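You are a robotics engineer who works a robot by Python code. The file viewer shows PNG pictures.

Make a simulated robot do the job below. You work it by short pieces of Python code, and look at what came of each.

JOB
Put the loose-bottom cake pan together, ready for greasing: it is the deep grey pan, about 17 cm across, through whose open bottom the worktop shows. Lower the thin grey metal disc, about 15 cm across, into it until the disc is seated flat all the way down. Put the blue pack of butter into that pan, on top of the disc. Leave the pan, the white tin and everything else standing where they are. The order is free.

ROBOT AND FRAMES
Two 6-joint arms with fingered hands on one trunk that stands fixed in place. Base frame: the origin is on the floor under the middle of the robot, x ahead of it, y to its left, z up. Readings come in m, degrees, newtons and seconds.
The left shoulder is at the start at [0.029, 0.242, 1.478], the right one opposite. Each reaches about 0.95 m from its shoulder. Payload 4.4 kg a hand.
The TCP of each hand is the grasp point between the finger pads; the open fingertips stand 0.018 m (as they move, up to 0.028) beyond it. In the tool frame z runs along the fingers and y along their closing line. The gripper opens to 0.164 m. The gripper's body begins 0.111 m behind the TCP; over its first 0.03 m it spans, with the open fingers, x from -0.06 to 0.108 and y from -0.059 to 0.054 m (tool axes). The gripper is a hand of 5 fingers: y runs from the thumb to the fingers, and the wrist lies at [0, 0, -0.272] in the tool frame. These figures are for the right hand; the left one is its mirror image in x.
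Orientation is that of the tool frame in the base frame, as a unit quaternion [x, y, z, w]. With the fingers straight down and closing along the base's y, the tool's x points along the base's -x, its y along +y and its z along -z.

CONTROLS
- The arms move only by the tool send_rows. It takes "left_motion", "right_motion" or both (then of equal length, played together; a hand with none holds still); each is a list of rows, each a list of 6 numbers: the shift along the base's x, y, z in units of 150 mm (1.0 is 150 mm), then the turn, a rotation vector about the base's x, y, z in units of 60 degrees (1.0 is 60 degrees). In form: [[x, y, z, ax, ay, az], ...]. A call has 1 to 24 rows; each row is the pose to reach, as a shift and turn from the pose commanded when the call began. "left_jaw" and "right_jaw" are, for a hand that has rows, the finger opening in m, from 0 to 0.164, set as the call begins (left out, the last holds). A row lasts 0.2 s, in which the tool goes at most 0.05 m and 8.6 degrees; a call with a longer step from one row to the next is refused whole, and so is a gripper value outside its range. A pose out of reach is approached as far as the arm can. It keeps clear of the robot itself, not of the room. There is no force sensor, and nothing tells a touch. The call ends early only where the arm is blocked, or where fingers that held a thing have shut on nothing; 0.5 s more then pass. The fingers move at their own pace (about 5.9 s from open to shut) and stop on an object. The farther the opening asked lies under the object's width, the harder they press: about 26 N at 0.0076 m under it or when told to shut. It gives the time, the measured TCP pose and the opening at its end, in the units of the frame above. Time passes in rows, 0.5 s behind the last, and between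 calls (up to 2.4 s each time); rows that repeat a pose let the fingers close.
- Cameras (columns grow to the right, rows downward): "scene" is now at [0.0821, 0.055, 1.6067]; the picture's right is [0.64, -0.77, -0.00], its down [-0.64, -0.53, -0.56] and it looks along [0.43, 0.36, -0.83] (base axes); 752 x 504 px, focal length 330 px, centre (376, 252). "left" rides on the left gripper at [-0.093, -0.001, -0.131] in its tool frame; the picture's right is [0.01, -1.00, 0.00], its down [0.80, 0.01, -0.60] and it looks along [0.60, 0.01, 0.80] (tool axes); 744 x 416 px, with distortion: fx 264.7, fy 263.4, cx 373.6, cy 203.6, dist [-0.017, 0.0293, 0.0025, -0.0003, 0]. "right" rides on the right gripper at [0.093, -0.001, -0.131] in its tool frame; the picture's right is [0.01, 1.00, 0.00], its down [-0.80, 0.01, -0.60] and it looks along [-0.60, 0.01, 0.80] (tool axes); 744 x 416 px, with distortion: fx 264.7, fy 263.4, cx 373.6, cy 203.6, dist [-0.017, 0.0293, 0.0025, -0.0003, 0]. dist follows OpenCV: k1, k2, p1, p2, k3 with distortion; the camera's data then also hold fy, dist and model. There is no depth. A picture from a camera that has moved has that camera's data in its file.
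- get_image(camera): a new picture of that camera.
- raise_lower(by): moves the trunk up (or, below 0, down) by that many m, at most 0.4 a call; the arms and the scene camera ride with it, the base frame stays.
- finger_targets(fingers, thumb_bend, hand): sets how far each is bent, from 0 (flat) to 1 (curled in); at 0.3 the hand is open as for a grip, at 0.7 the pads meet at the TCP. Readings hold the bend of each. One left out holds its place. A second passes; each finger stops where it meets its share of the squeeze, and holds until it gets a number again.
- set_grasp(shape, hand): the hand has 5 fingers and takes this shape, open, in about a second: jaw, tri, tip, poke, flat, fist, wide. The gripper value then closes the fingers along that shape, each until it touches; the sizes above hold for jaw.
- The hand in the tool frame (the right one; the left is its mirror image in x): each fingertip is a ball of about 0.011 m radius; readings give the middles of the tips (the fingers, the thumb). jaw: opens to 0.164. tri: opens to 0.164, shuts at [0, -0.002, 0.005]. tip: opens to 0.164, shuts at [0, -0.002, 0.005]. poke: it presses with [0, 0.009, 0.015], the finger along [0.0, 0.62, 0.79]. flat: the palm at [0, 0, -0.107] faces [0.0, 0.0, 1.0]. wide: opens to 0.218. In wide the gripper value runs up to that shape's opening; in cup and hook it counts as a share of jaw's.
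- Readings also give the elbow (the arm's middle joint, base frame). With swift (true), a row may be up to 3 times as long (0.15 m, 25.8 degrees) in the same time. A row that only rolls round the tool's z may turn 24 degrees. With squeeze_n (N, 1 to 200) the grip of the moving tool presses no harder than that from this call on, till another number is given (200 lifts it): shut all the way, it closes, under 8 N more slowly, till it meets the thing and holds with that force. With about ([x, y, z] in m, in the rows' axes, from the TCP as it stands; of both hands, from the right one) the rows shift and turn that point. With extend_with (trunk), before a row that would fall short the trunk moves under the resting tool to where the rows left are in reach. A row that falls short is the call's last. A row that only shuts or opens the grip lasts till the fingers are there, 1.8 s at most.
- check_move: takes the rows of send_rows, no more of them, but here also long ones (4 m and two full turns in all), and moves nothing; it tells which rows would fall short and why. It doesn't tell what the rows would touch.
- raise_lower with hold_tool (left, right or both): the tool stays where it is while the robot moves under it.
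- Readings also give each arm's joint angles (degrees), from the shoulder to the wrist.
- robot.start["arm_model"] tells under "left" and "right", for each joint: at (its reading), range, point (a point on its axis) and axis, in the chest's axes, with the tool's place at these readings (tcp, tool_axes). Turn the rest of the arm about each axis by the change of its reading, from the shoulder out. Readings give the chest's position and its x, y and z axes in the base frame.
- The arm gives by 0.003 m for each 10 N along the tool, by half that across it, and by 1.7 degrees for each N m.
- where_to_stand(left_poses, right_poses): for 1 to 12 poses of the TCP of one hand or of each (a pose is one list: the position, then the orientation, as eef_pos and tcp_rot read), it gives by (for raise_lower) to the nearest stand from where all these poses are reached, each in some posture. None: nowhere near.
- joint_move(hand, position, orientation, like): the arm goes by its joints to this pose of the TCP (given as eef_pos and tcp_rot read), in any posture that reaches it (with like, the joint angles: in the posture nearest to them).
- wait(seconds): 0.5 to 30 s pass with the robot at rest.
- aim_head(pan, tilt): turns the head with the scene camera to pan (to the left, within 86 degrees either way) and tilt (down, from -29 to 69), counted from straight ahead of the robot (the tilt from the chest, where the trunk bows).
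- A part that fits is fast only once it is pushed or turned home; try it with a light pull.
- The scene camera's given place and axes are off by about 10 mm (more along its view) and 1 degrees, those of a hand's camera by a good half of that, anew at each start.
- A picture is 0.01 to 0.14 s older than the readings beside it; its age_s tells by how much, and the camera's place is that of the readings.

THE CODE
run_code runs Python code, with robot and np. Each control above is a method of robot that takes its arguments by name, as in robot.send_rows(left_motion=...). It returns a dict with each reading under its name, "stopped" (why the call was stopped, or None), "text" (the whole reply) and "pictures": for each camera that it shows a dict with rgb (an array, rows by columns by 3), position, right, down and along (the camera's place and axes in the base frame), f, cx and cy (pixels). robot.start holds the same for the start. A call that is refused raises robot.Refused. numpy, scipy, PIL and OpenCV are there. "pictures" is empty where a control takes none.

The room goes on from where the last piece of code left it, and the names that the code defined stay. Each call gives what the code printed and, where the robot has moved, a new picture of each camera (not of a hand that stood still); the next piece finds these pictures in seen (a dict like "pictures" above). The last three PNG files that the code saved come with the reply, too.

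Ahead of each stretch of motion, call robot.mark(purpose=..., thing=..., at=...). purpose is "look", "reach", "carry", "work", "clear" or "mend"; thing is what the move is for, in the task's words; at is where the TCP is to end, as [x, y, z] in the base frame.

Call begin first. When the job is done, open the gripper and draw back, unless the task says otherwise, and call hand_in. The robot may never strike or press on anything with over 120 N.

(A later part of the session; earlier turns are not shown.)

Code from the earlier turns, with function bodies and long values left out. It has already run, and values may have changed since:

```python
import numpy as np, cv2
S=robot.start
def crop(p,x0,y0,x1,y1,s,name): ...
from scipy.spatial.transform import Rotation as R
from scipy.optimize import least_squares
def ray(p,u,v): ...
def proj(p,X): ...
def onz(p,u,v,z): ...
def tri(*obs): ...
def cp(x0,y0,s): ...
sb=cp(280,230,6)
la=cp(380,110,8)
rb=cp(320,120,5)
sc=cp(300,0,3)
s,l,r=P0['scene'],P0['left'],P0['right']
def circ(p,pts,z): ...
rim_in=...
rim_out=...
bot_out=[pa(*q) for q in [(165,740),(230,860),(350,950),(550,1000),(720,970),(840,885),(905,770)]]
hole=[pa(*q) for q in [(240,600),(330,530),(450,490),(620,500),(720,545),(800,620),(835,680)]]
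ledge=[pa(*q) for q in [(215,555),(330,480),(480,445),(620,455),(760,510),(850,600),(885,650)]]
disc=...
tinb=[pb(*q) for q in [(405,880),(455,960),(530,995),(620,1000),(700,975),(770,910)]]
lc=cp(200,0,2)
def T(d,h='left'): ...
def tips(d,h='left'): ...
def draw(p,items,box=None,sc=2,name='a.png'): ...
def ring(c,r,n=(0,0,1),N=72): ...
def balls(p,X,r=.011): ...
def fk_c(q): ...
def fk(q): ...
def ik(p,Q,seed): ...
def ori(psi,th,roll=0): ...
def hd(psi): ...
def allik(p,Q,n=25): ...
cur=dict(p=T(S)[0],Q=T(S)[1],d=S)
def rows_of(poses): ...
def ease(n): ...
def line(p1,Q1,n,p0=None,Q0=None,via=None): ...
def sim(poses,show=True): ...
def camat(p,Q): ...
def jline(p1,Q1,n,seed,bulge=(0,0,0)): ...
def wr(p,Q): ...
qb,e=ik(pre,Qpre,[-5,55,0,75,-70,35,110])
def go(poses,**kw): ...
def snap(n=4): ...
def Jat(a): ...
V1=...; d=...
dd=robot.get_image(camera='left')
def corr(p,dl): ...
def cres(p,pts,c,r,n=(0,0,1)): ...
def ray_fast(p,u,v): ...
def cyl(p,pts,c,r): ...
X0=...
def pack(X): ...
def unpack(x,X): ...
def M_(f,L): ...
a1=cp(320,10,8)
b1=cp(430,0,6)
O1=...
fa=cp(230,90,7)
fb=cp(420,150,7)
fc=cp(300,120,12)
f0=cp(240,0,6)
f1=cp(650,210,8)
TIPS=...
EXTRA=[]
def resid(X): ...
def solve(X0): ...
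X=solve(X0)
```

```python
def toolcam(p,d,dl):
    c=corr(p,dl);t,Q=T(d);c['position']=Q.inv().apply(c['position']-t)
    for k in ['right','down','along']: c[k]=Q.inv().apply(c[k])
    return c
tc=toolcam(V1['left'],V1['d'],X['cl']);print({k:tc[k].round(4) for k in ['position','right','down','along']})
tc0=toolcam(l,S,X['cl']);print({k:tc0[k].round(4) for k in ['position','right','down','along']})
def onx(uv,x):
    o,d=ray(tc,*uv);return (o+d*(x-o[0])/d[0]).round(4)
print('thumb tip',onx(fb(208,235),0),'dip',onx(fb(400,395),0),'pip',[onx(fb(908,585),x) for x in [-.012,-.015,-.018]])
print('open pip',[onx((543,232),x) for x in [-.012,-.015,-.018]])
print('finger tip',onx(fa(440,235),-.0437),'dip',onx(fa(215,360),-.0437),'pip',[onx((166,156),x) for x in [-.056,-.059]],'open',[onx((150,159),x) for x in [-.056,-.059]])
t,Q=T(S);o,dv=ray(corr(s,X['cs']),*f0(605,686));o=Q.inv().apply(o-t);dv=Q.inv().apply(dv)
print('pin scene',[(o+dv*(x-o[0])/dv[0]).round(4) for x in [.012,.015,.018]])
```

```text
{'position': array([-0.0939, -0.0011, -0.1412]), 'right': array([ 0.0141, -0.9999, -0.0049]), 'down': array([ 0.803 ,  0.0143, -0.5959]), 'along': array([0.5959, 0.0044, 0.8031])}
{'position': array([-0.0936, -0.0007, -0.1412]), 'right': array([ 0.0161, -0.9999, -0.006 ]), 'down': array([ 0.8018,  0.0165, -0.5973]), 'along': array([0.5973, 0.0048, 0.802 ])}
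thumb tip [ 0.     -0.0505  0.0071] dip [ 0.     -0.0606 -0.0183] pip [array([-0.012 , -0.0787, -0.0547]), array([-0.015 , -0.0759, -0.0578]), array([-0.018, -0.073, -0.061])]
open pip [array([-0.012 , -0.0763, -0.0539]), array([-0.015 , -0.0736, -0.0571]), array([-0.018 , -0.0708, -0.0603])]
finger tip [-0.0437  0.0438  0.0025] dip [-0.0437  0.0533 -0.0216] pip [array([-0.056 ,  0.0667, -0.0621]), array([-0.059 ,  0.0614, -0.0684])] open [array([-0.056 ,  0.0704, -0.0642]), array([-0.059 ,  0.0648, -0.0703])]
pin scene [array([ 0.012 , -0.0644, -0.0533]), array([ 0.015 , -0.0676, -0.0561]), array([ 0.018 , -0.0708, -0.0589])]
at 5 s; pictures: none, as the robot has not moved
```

```python
def chain(tip,sg):
    # sg=-1 thumb, +1 finger ; returns spheres (x,y,z,r)
    x=tip[0];base=np.array([sg*.038,-.115]);t=np.array(tip[1:]);L1,L2=.067,.067 if sg<0 else .069
    dd_=np.linalg.norm(t-base);a=(L1**2-L2**2+dd_**2)/(2*dd_);h=np.sqrt(max(L1**2-a*a,0));u=(t-base)/dd_
    pip=base+a*u+sg*h*np.array([u[1],-u[0]])
    out=[[x,*(t+(pip-t)*k),.011+.0045*k] for k in np.linspace(0,1,9)]+[[x,*(pip+(base-pip)*k),.016] for k in np.linspace(.2,1,5)]
    return np.array(out)
def handsph(tp):
    return np.concatenate([chain(t,1) for t in tp[:4]]+[chain(tp[4],-1)])
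def jawtips(w): return [[x,.011+w/2,.007] for x in (-.043,-.014,.014,.043)]+[[0,-.014-w/2,.004]]
print(chain([0,-.0508,.0045],-1)[8],chain([0,-.0965,.003],-1)[8],chain([0,-.031,.004],-1)[8])
def d_cyl(W,c,r,z0,z1):
    a=np.linalg.norm(W[:,:2]-c[:2],axis=1)-r;b=np.maximum(z0-W[:,2],W[:,2]-z1)
    return np.hypot(np.maximum(a,0),np.maximum(b,0))+np.minimum(np.maximum(a,b),0)
def clear(p,Q,tp):
    H=handsph(tp);W=p+Q.apply(H[:,:3])
    return (d_cyl(W,X['disc'],X['r'][0],X['disc'][2]-.002,X['disc'][2])-H[:,3]).min().round(4),(d_cyl(W,X['tin'],X['rt'][0],.9,X['disc'][2])-H[:,3]).min().round(4)
D=X['disc'].copy();psi=-15
pre=D-.112*hd(psi)+[0,0,.009];Qpre=ori(psi,25)
qa2,_=ik(cur['p'],cur['Q'],cur['d']['left_joint angles']);qb2,_=ik(pre,Qpre,qb)
n=14;u=np.cumsum(np.r_[.55,.9,[1]*(n-5),.9,.65,.35]);u/=u[-1]
via=np.array([.47,.59,1.075])
leg2=[((1-t)**2*cur['p']+2*t*(1-t)*via+t*t*pre,fk(qa2+(qb2-qa2)*t)[1]) for t in u]
sim(leg2);print([clear(p,Q,jawtips(max(.035,.07-.0055*i))) for i,(p,Q) in enumerate(leg2)])
```

```text
[ 0.         -0.07386215 -0.05840578  0.0155    ] [ 0.         -0.07831178 -0.06148402  0.0155    ] [ 0.         -0.06504948 -0.05370297  0.0155    ]
[0.496 0.527 1.111] [ -5.  68.   0.  75. -54.  61.  36.] 0.0 step 0.007 3.7
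[0.493 0.536 1.106] [ -7.  67.   0.  74. -52.  59.  39.] 0.0 step 0.012 6.1
[0.49  0.546 1.1  ] [ -8.  67.   0.  74. -49.  57.  42.] 0.0 step 0.012 6.8
[0.488 0.555 1.094] [ -9.  67.   0.  73. -47.  54.  46.] 0.0 step 0.011 6.8
[0.488 0.564 1.088] [-10.  66.   0.  73. -45.  52.  50.] 0.0 step 0.01 6.9
[0.488 0.572 1.082] [-11.  65.   0.  72. -44.  50.  54.] 0.0 step 0.01 6.9
[0.489 0.579 1.077] [-12.  65.   0.  72. -42.  48.  59.] 0.0 step 0.009 6.9
[0.491 0.586 1.071] [-12.  64.   0.  72. -41.  46.  63.] 0.0 step 0.009 7.0
[0.494 0.592 1.066] [-13.  63.   0.  72. -41.  43.  69.] 0.0 step 0.008 7.0
[0.498 0.597 1.061] [-13.  62.   0.  72. -41.  41.  74.] 0.0 step 0.008 7.0
[0.503 0.602 1.056] [-13.  61.   0.  72. -41.  38.  80.] 0.0 step 0.008 7.0
[0.509 0.605 1.052] [-12.  60.   0.  73. -42.  35.  86.] 0.0 step 0.008 6.3
[0.513 0.608 1.049] [-12.  59.   0.  73. -43.  33.  91.] 0.0 step 0.006 4.6
[0.516 0.609 1.048] [-12.  59.   0.  73. -43.  32.  93.] 0.0 step 0.003 2.5
every row is in reach
left fingertips at the last pose, as now bent (base frame): [[0.526, 0.558, 1.089], [0.533, 0.586, 1.089], [0.541, 0.613, 1.089], [0.548, 0.641, 1.089], [0.495, 0.611, 1.003]]
[(np.float64(0.0499), np.float64(0.0722)), (np.float64(0.0483), np.float64(0.0737)), (np.float64(0.0482), np.float64(0.0763)), (np.float64(0.0494), np.float64(0.0794)), (np.float64(0.051), np.float64(0.0822)), (np.float64(0.0524), np.float64(0.0843)), (np.float64(0.053), np.float64(0.0853)), (np.float64(0.0529), np.float64(0.0796)), (np.float64(0.0523), np.float64(0.074)), (np.float64(0.047), np.float64(0.0692)), (np.float64(0.0404), np.float64(0.0638)), (np.float64(0.0344), np.float64(0.0582)), (np.float64(0.03), np.float64(0.0542)), (np.float64(0.0277), np.float64(0.052))]
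at 5 s; pictures: scene
```

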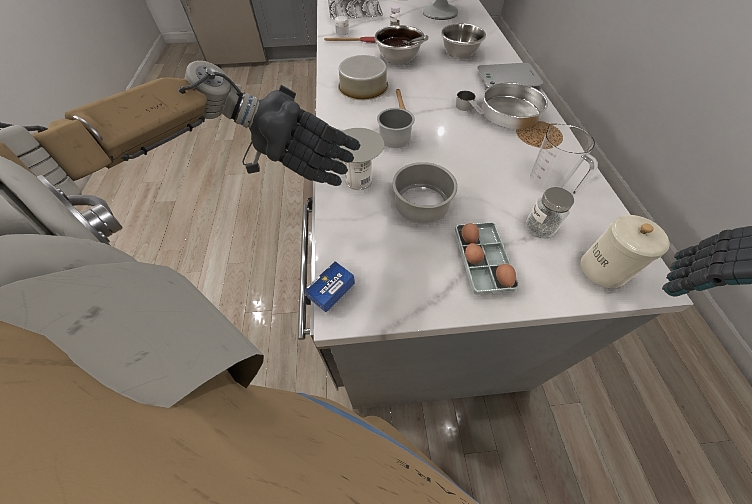

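```python
d=go(leg2,left_jaw=0.035); V2=snap()
c=corr(V2['left'],X['cl'])
draw(c,[(ring(X['disc'],X['r'][0]),(255,0,0)),(ring([*X['tin'],X['zt'][0]],X['rt'][0]),(0,255,0)),(ring([*X['tin'],X['disc'][2]-.01],X['rt'][0]),(0,255,0))]+balls(c,tips(d)),None,2,'a.png')
c=corr(V2['scene'],X['cs'])
draw(c,[(ring(X['disc'],X['r'][0]),(255,0,0))]+balls(c,tips(d)),(250,90,400,210),7,'b.png')
```

```text
stopped None t 8.7 pos [0.5128 0.6068 1.0499] err [-0.003  -0.002   0.0023] [ 0.11 -0.01 -0.16] w 0.0353 bend [0.61, 0.62] 
 tips [[-0.0424, 0.0291, 0.006], [-0.0143, 0.0289, 0.0058], [0.0142, 0.0296, 0.0058], [0.0434, 0.0291, 0.0055], [-0.0005, -0.0312, 0.0033]] 
 q [-12.1, 58.6, 0.0, 73.4, -42.5, 31.5, 92.1]
at 9 s; pictures: scene, left, a.png, b.png
```

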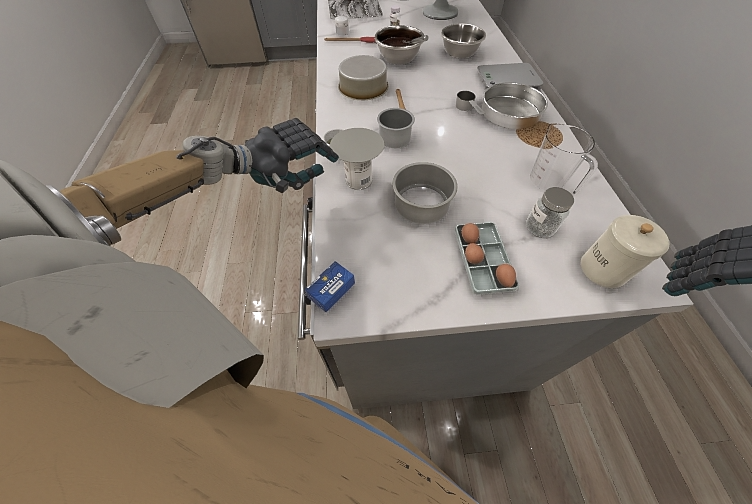

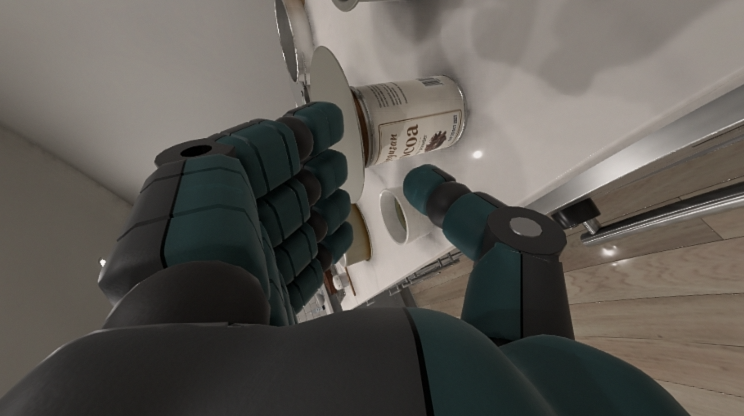

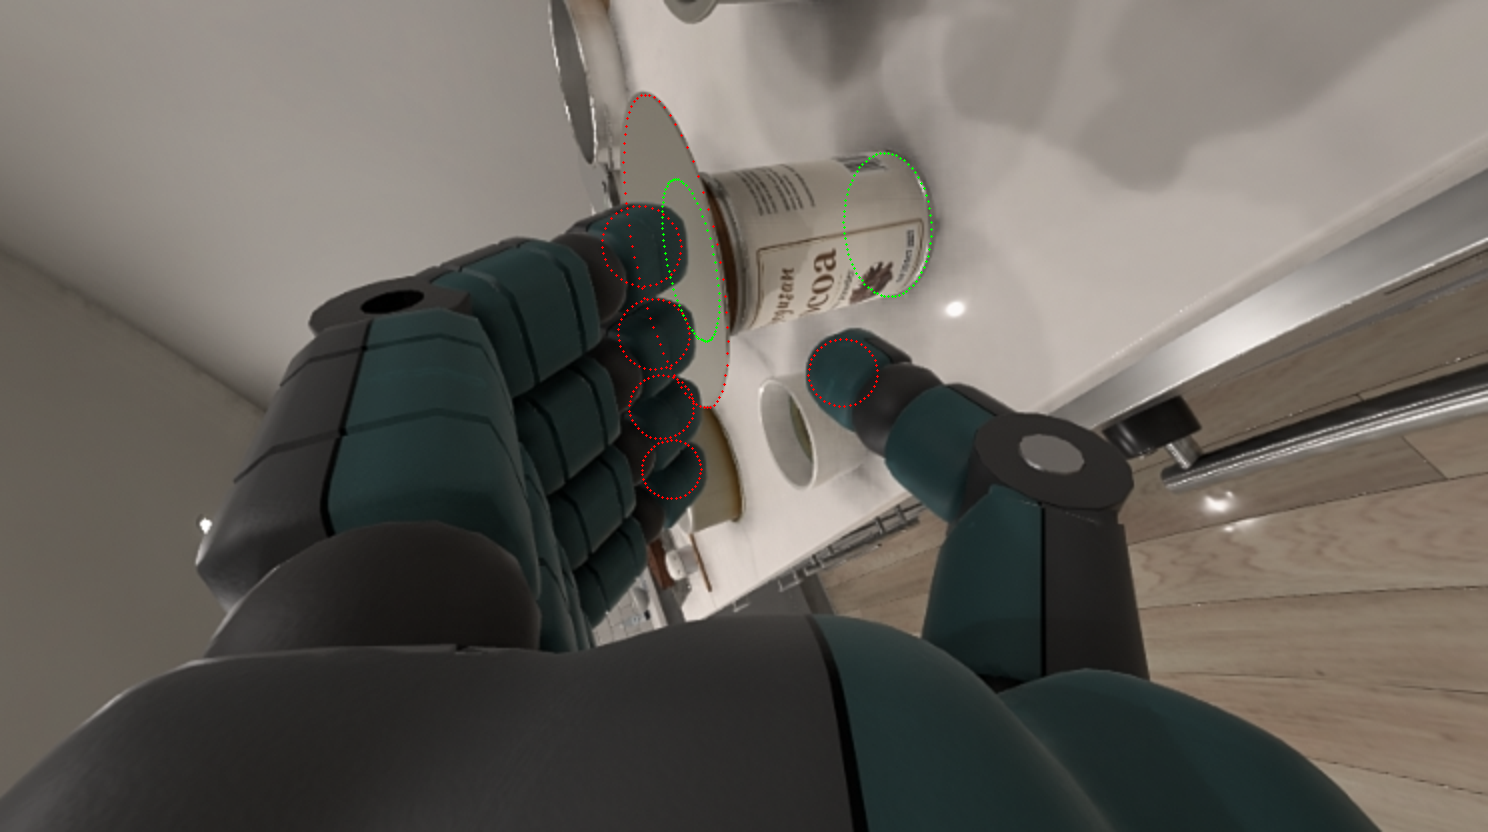

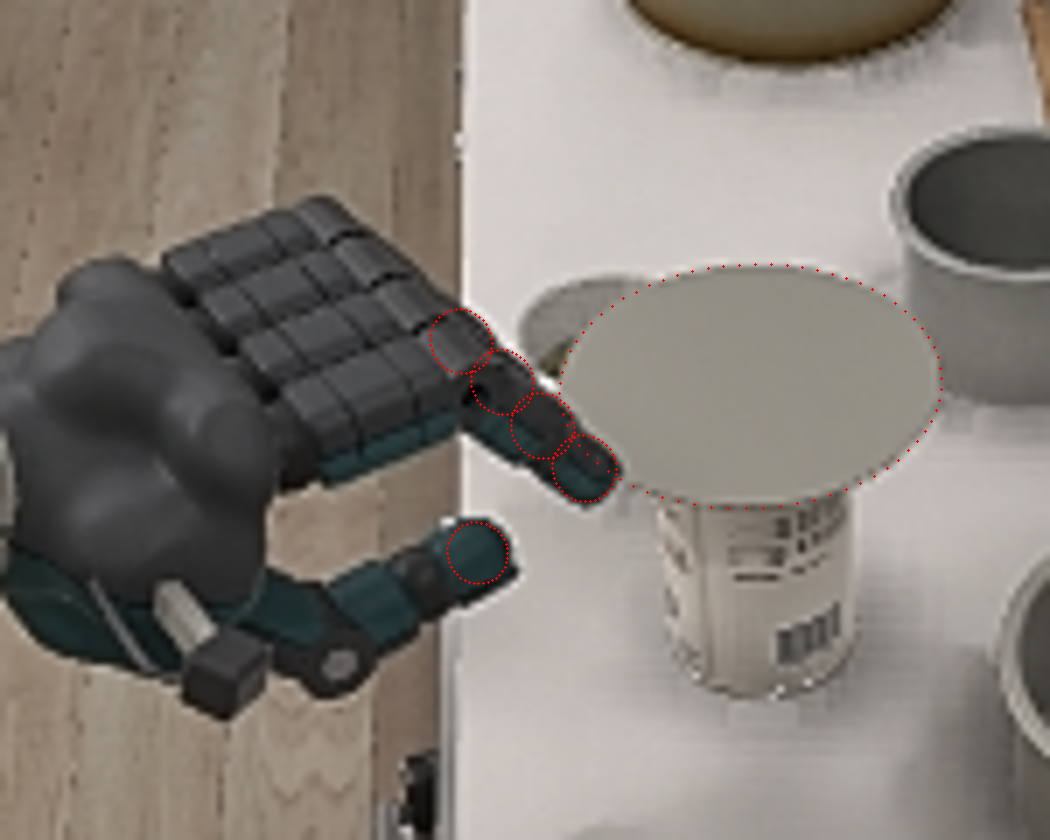

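```python
cur['p']=T(cur['d'])[0]
th=np.array([0,-.0312,.0033])
thumb_goal=D-(.073-.015)*hd(psi)+[0,0,-.0012-.014-.0005]
g=thumb_goal-Qpre.apply(th);print(g)
path=line(g,Qpre,9,via=g-.012*hd(psi)+[0,0,-.011])
for p,Q in path: print(((p+Q.apply(th)-D)@hd(psi)+.073).round(4),(p+Q.apply(th)-D)[2].round(4))
robot.mark(purpose='reach',thing='thin grey metal disc',at=g.tolist())
d=go(path)
d=robot.finger_targets(fingers=0.715,hand='left');cur['d']=d
print(d['left_eef_pos'],d['left_bend'],d['left_fingertips'],d['left_gripper_width'])
V3=snap()
c=corr(V3['left'],X['cl'])
draw(c,[(ring(X['disc'],X['r'][0]),(255,0,0))]+balls(c,tips(d)),(250,0,550,280),4,'a.png')
c=corr(V3['scene'],X['cs'])
draw(c,[(ring(X['disc'],X['r'][0]),(255,0,0))],(250,90,400,210),7,'b.png')
```

```text
[0.57780868 0.59219192 1.05257138]
-0.0441 -0.0195
-0.0343 -0.0206
-0.0234 -0.0216
-0.0126 -0.022
-0.0031 -0.0216
0.0044 -0.0205
0.0097 -0.0189
0.0131 -0.0172
0.015 -0.0157
stopped None t 11.0 pos [0.5774 0.5905 1.0523] err [-0.0004 -0.0017 -0.0003] [-0.11  0.02 -0.11] w 0.0352 bend [0.61, 0.61] 
 tips [[-0.0424, 0.0291, 0.006], [-0.0143, 0.0289, 0.0058], [0.0142, 0.0296, 0.0058], [0.0434, 0.0291, 0.0055], [0.0003, -0.0318, 0.0034]] 
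 q [-1.4, 53.9, 0.0, 68.2, -57.7, 33.2, 102.5]
[0.5773, 0.5905, 1.0523] [0.71, 0.61] [[-0.0433, 0.01, 0.0049], [-0.0135, 0.0097, 0.0052], [0.0144, 0.0096, 0.0049], [0.0431, 0.0095, 0.0054], [0.0003, -0.0318, 0.0034]] 0.0443
at 12 s; pictures: scene, left, a.png, b.png
```

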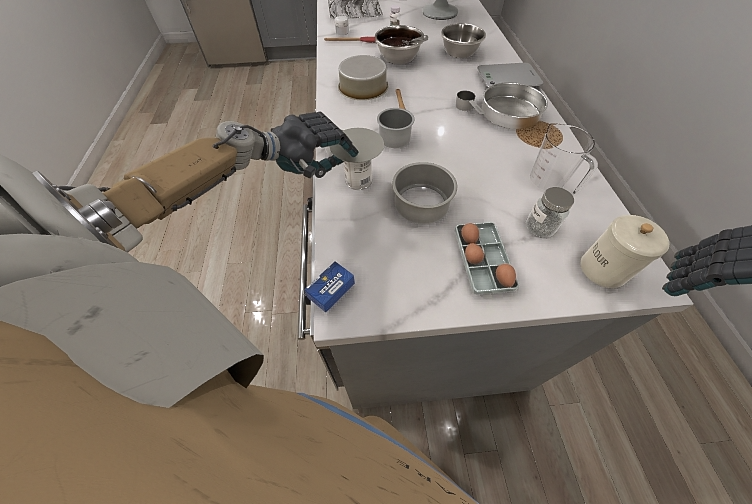

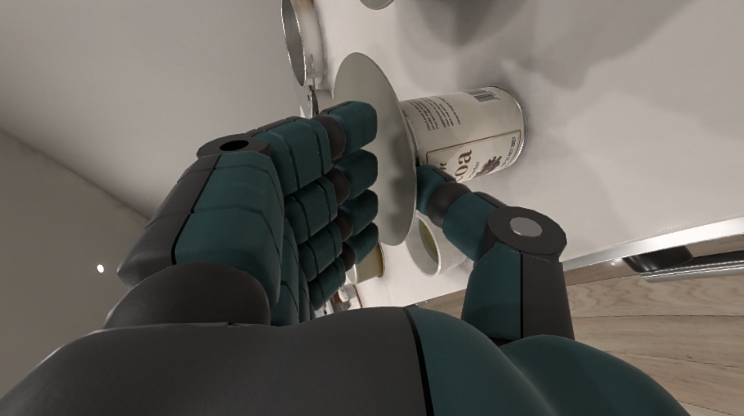

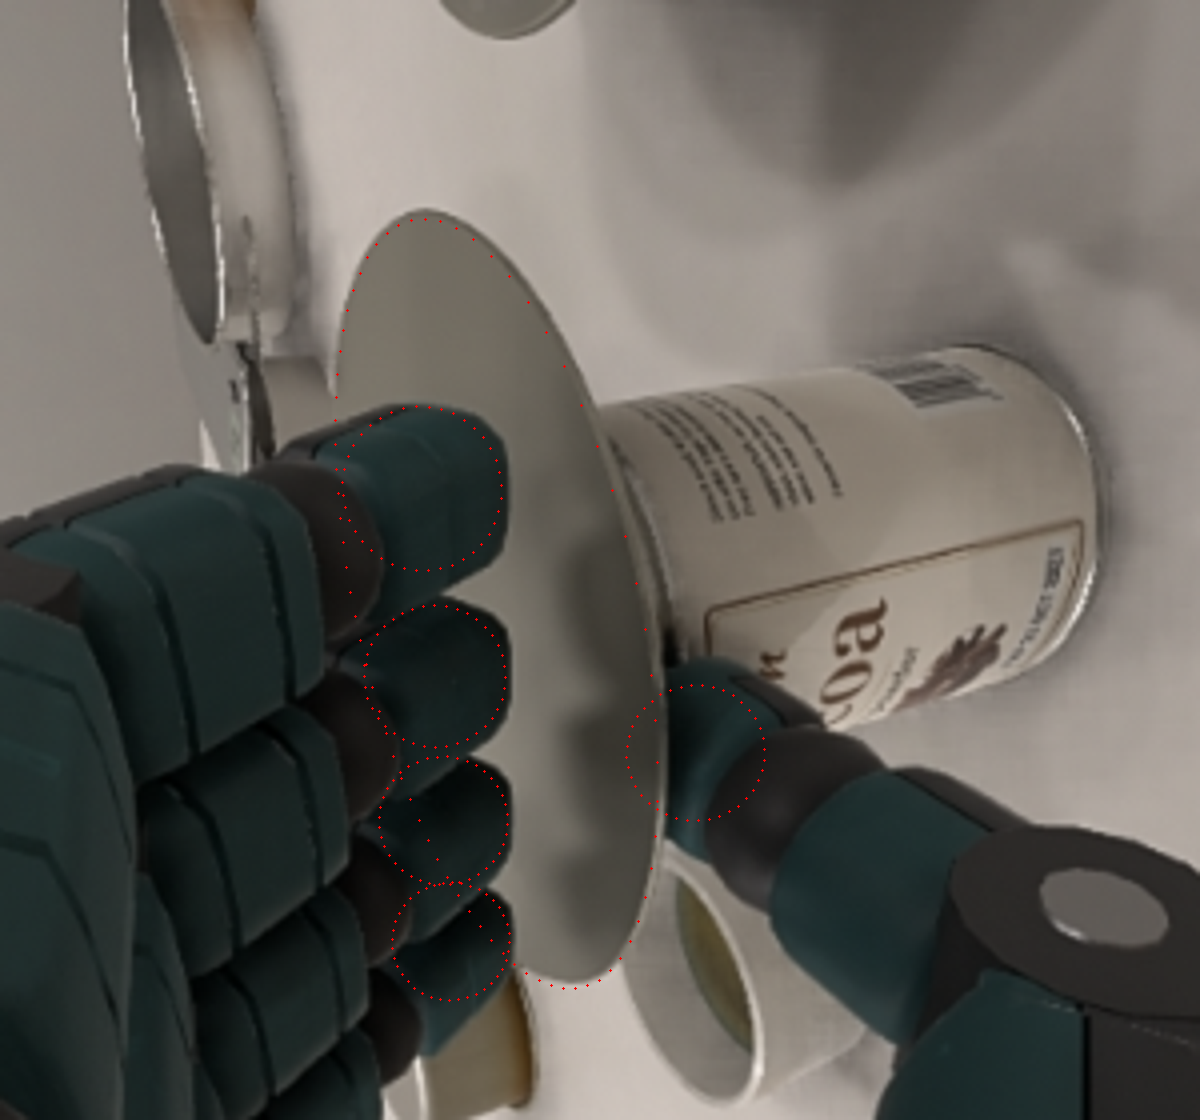

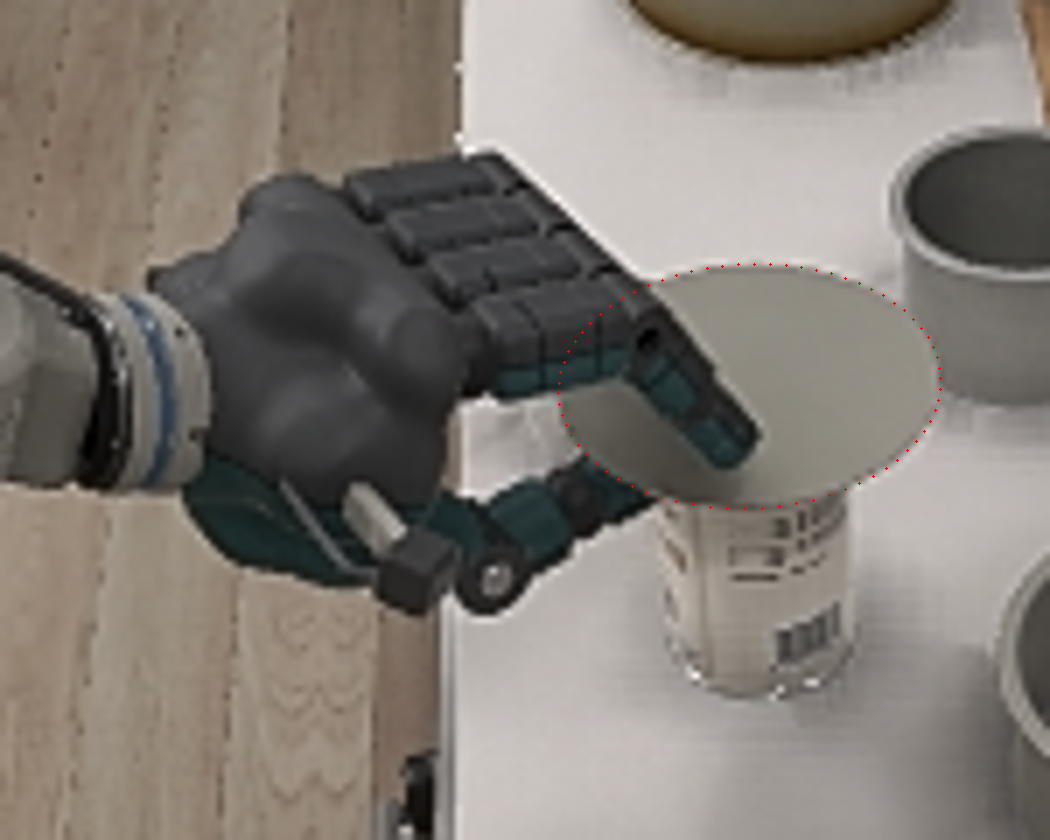

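```python
def ft(**kw):
    d=robot.finger_targets(hand='left',**kw);cur['d']=d
    print(d['stopped'],d['left_eef_pos'],d['left_bend'],d['left_fingertips'],d['left_gripper_width'])
    return d
d=ft(fingers=0.77)
W=tips(d)-D;print('depth',(W@hd(psi)+.073).round(4),'height',W[:,2].round(4))
V3=snap()
c=corr(V3['left'],X['cl'])
draw(c,[(ring(X['disc'],X['r'][0]),(255,0,0))]+balls(c,tips(d)),(250,0,550,280),4,'a.png')
```

```text
None [0.5773, 0.589, 1.0537] [0.78, 0.61] [[-0.0431, -0.0069, -0.0071], [-0.0144, -0.0069, -0.0074], [0.0137, -0.0071, -0.0073], [0.0432, -0.0066, -0.0067], [0.0003, -0.0318, 0.0034]] 0.0356
depth [0.0161 0.0159 0.0159 0.0168 0.0152] height [ 0.0118  0.012   0.0117  0.0119 -0.0152]
at 13 s; pictures: scene, left, a.png
```

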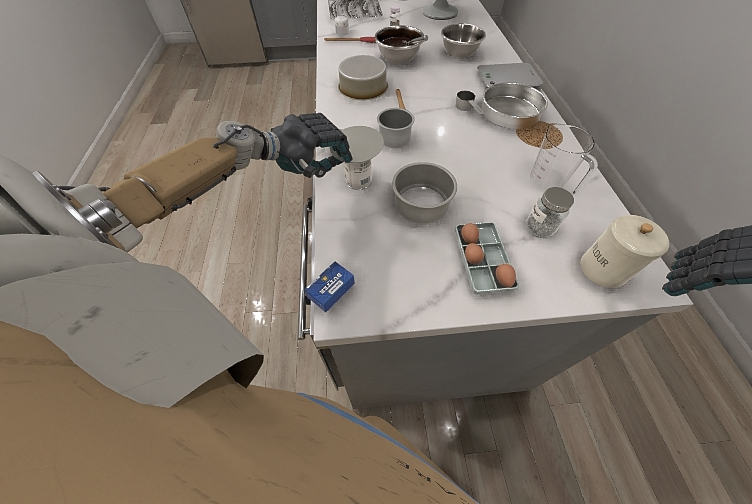

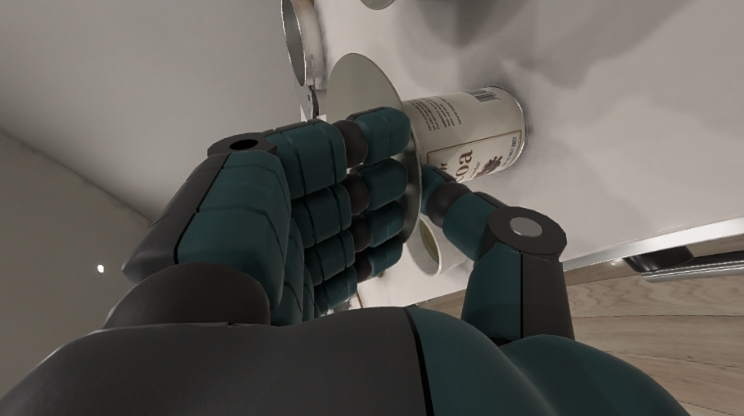

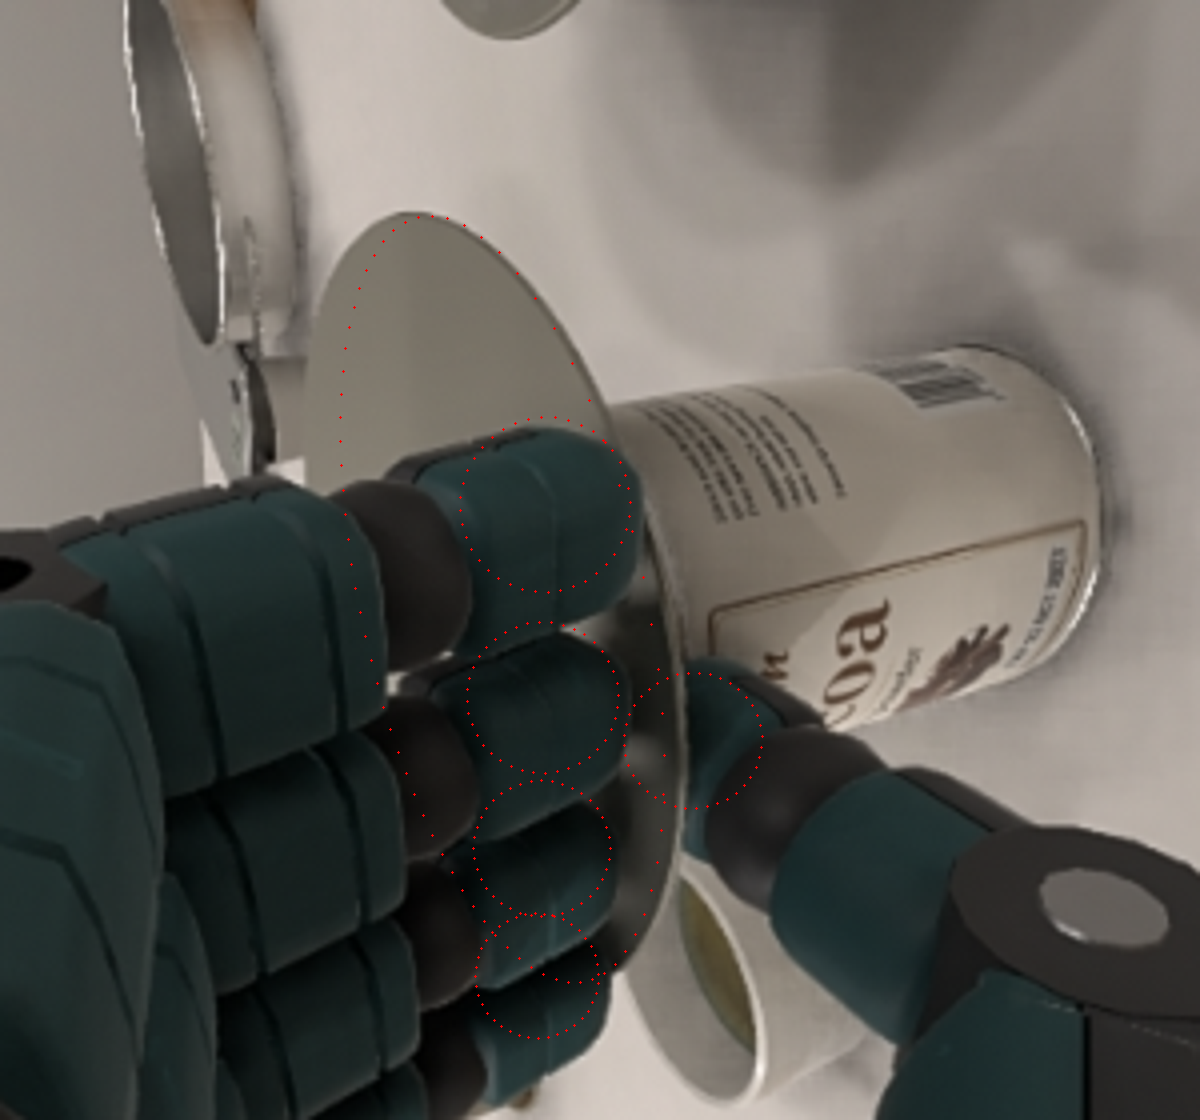

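```python
d=ft(thumb_bend=0.655)
W=tips(d)-D;print('depth',(W@hd(psi)+.073).round(4),'height',W[:,2].round(4))
print(d['text'][:500])
V4=snap()
c=corr(V4['left'],X['cl'])
draw(c,[(ring(X['disc'],X['r'][0]),(255,0,0))]+balls(c,tips(d)),(250,0,550,280),4,'a.png')
c=corr(V4['scene'],X['cs'])
draw(c,[(ring(X['disc'],X['r'][0]),(255,0,0))],(250,90,400,210),7,'b.png')
```

```text
None [0.5781, 0.5913, 1.0526] [0.77, 0.66] [[-0.0431, -0.0035, -0.0056], [-0.0143, -0.0043, -0.0057], [0.0141, -0.004, -0.0049], [0.0433, -0.0038, -0.0047], [0.0003, -0.0236, 0.004]] 0.0334
depth [0.0191 0.0187 0.0196 0.0199 0.0193] height [ 0.0133  0.0125  0.0124  0.0125 -0.0091]
time: 14.3
left_eef_pos: [0.5781, 0.5913, 1.0526]
left_tcp_rot: [0.67, 0.514, 0.326, 0.426]
left_gripper_width: 0.0334
left_shape: fingers
left_bend: [0.77, 0.66]
left_fingertips: [[-0.0431, -0.0035, -0.0056], [-0.0143, -0.0043, -0.0057], [0.0141, -0.004, -0.0049], [0.0433, -0.0038, -0.0047], [0.0003, -0.0236, 0.004]]
left_joint angles: [-1.4, 54.0, 0.0, 68.3, -57.8, 33.1, 102.6]
left_elbow: [0.0438, 0.5299, 1.2647]
right_eef_pos: [0.6624, -0.2423, 1.1015]
right_tcp_rot: [0.0, 1.0, -0.002, -0.00
at 14 s; pictures: scene, a.png, b.png
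```

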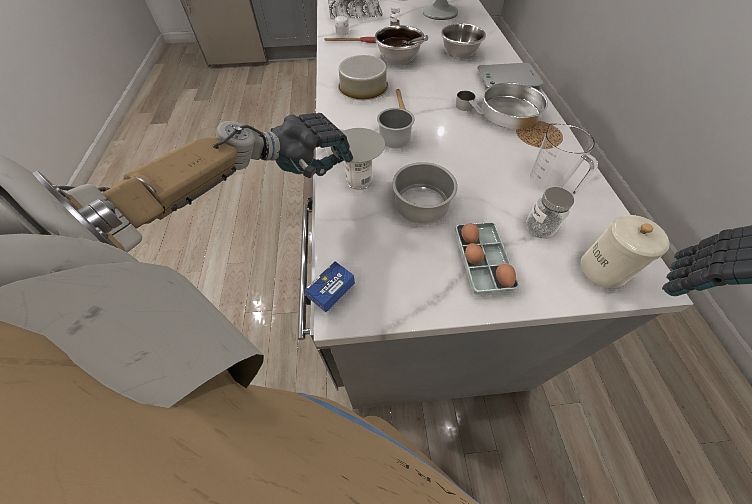

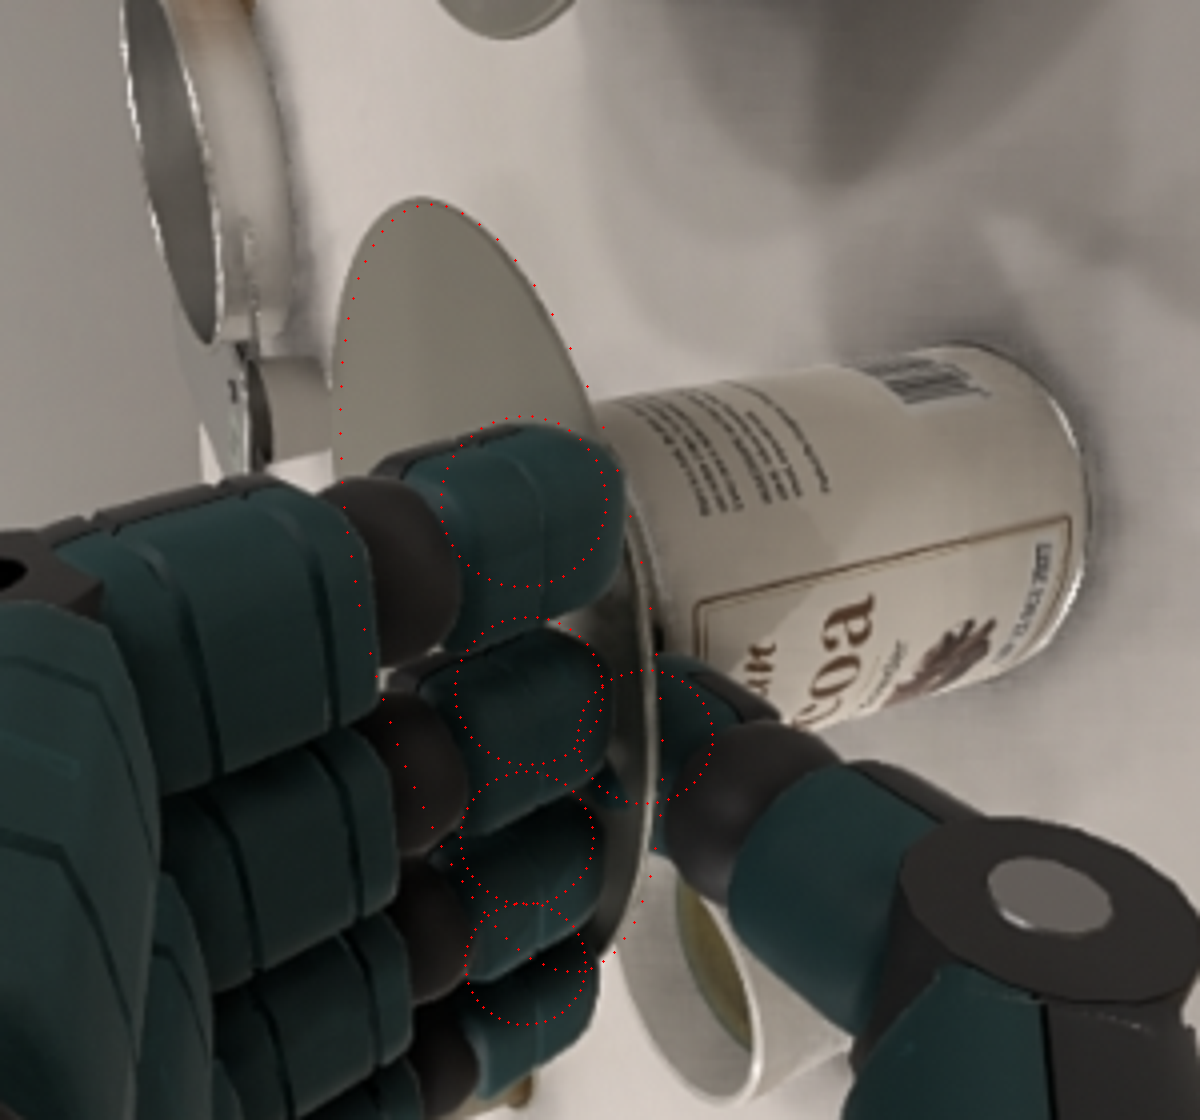

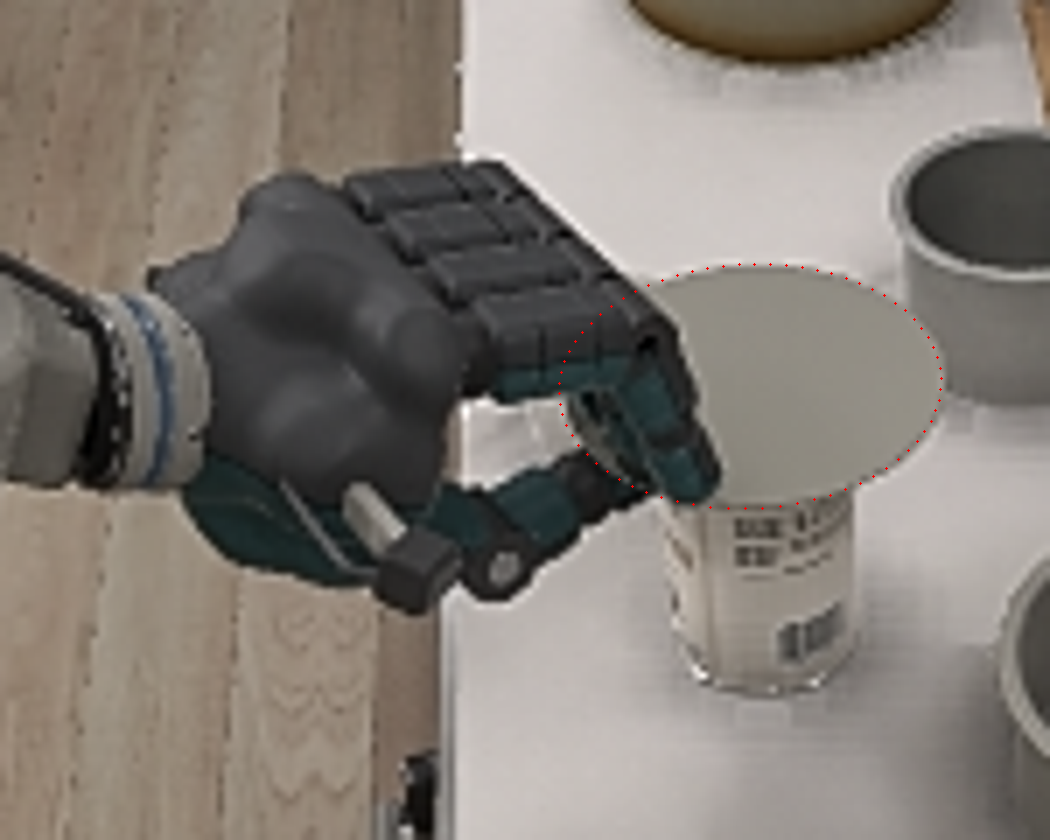

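```python
robot.mark(purpose='carry',thing='thin grey metal disc',at=[.645,.393,1.0])
p0=cur['p'].copy()
d=go(line(p0-.006*hd(psi)+[0,0,.028],cur['Q'],5,via=p0-.006*hd(psi)+[0,0,.006]))
V5=snap()
crop(V5['left'],290,20,470,270,5,'a.png')
crop(V5['scene'],315,110,395,200,12,'b.png')
```

```text
stopped None t 15.9 pos [0.5713 0.5936 1.0808] err [-0.0007 -0.0001  0.0002] [-0.06  0.05 -0.17] w 0.0338 bend [0.79, 0.67] 
 tips [[-0.0434, -0.0089, -0.0082], [-0.0142, -0.0088, -0.0078], [0.0134, -0.0084, -0.0085], [0.0427, -0.0087, -0.0081], [0.0003, -0.027, 0.0064]] 
 q [-4.1, 58.0, 0.0, 73.2, -57.0, 31.4, 106.7]
at 16 s; pictures: scene, left, a.png, b.png
```

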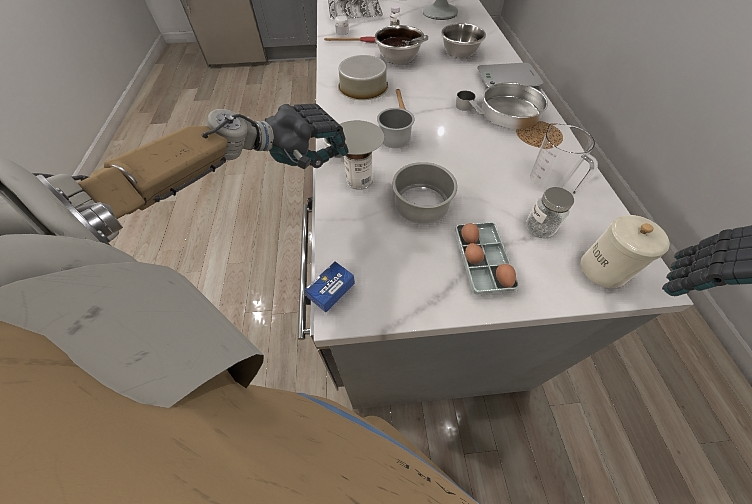

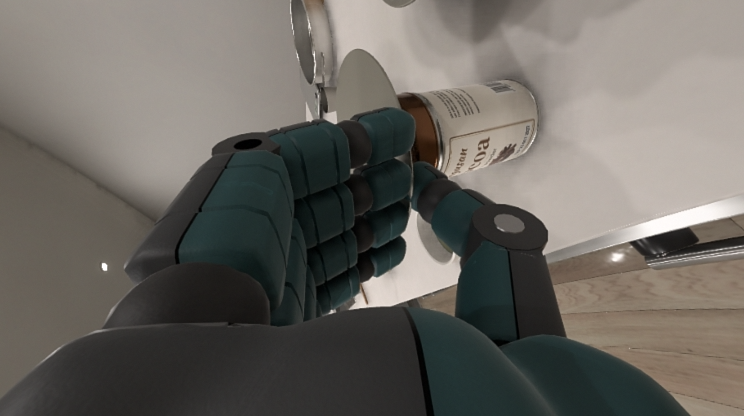

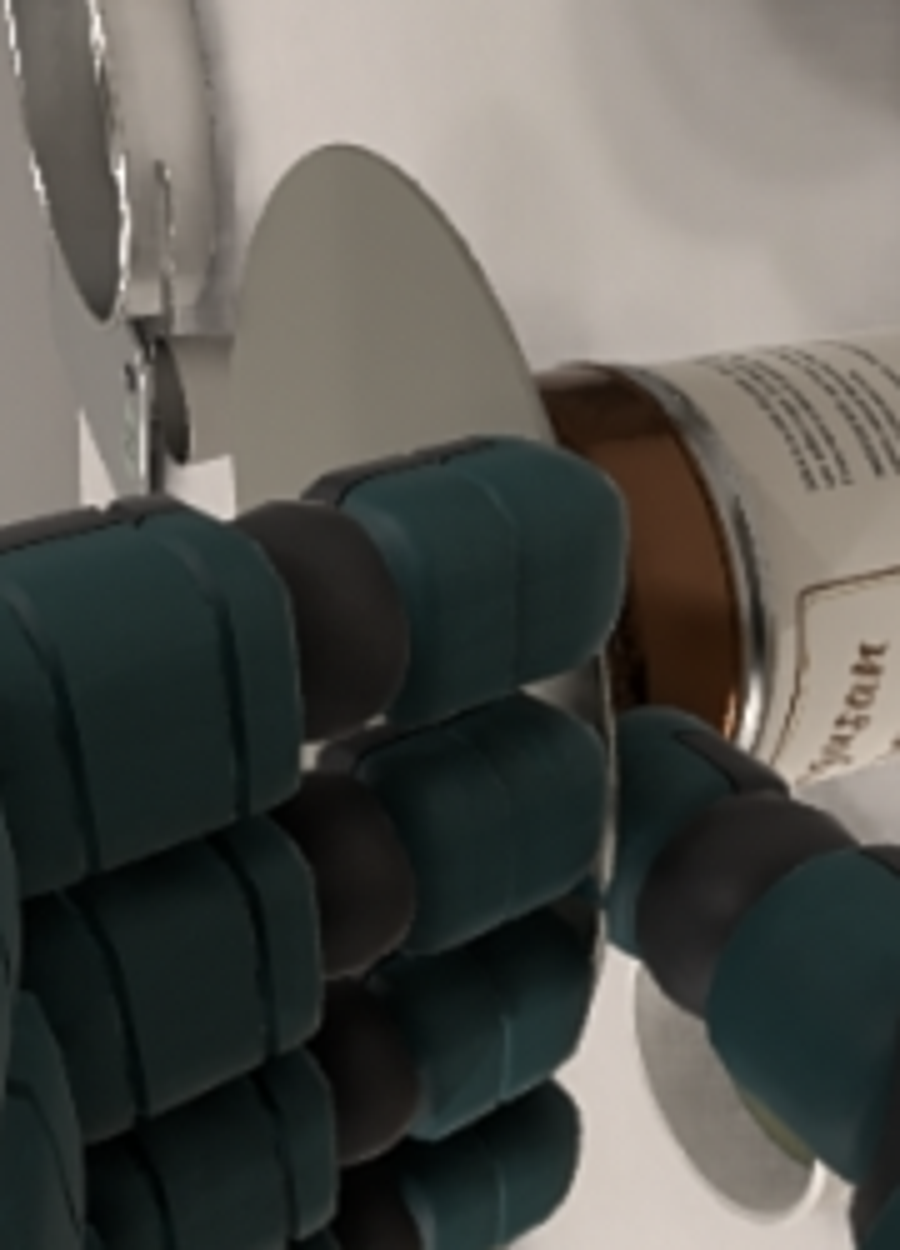

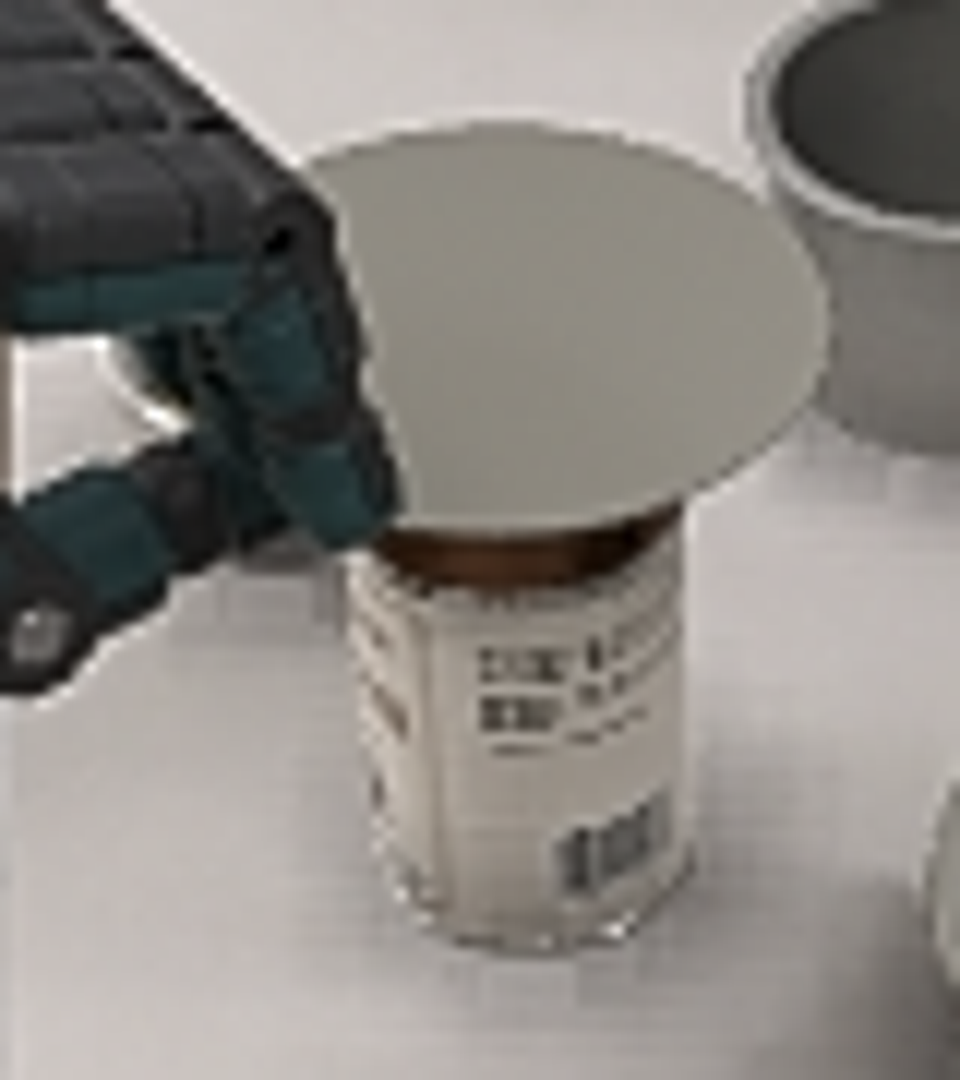

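```python
def fitdisc(V,lp,sp,c0,n0=(0,0,1),rr=None):
    cl_=corr(V['left'],X['cl']);cs_=corr(V['scene'],X['cs']);rr=rr or X['r'][0]
    n0=np.array(n0,float)
    def f(q):
        n=[q[3],q[4],1];return np.r_[cres(cl_,lp,q[:3],rr,n) if len(lp) else [],1.5*cres(cs_,sp,q[:3],rr,n) if len(sp) else []]
    o=least_squares(f,[*c0,n0[0]/n0[2],n0[1]/n0[2]],x_scale=[.01,.01,.01,.1,.1])
    n=np.array([o.x[3],o.x[4],1]);n/=np.linalg.norm(n);c=o.x[:3]
    t,Q=T(V['d']);ct=Q.inv().apply(c-t);nt=Q.inv().apply(n)
    W=tips(V['d'])-c;h=W@n
    print('c',c.round(4),'n',n.round(3),'tilt',np.degrees(np.arccos(n[2])).round(1),'rms',np.sqrt((o.fun**2).mean()).round(2),'| tool c',ct.round(4),'n',nt.round(3),'ang',np.degrees(np.arctan2(nt[2],nt[1])).round(1))
    print('tips: height',h.round(4),'depth',(rr-np.linalg.norm(W-np.outer(h,n),axis=1)).round(4))
    return c,n,ct,nt
a5=cp(290,20,5);b5=cp(315,110,12)
lp=M_(a5,[(233,480),(232,380),(245,270),(280,180),(340,143),(400,177),(460,252),(505,335),(545,430),(604,680),(606,800),(598,930)])
sp=M_(b5,[(320,160),(410,130),(510,120),(640,137),(740,182),(810,250),(830,320),(805,400),(740,465),(640,510),(520,532),(420,528)])
c5,n5,ct,nt=fitdisc(V5,lp,sp,D+[0,0,.028])
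dd=robot.get_image(camera='left');print({k:v for k,v in dd.items() if k.startswith('left') or k=='time'})
c=corr(V5['left'],X['cl'])
draw(c,[(ring(c5,X['r'][0],n5),(0,255,0))]+balls(c,tips(d)),(290,20,470,270),5,'a.png')
print(np.abs(dd['pictures']['left']['rgb'].astype(float)-V5['left']['rgb'])[40:260,330:450].mean(),np.abs(seen['left']['rgb'].astype(float)-V5['left']['rgb'])[40:260,330:450].mean())
crop(dd['pictures']['left'],290,20,470,270,5,'b.png')
```

```text
c [0.6232 0.5796 1.0635] n [ 0.019 -0.003  1.   ] tilt 1.1 rms 0.39 | tool c [0.0001 0.0071 0.056 ] n [ 0.001  0.914 -0.406] ang -24.0
tips: height [ 0.0114  0.0114  0.012   0.0116 -0.011 ] depth [-0.0056  0.0064  0.0062 -0.005   0.0136]
{}
2.570909090909091 0.8442929292929293
at 16 s; pictures: a.png, b.png
```

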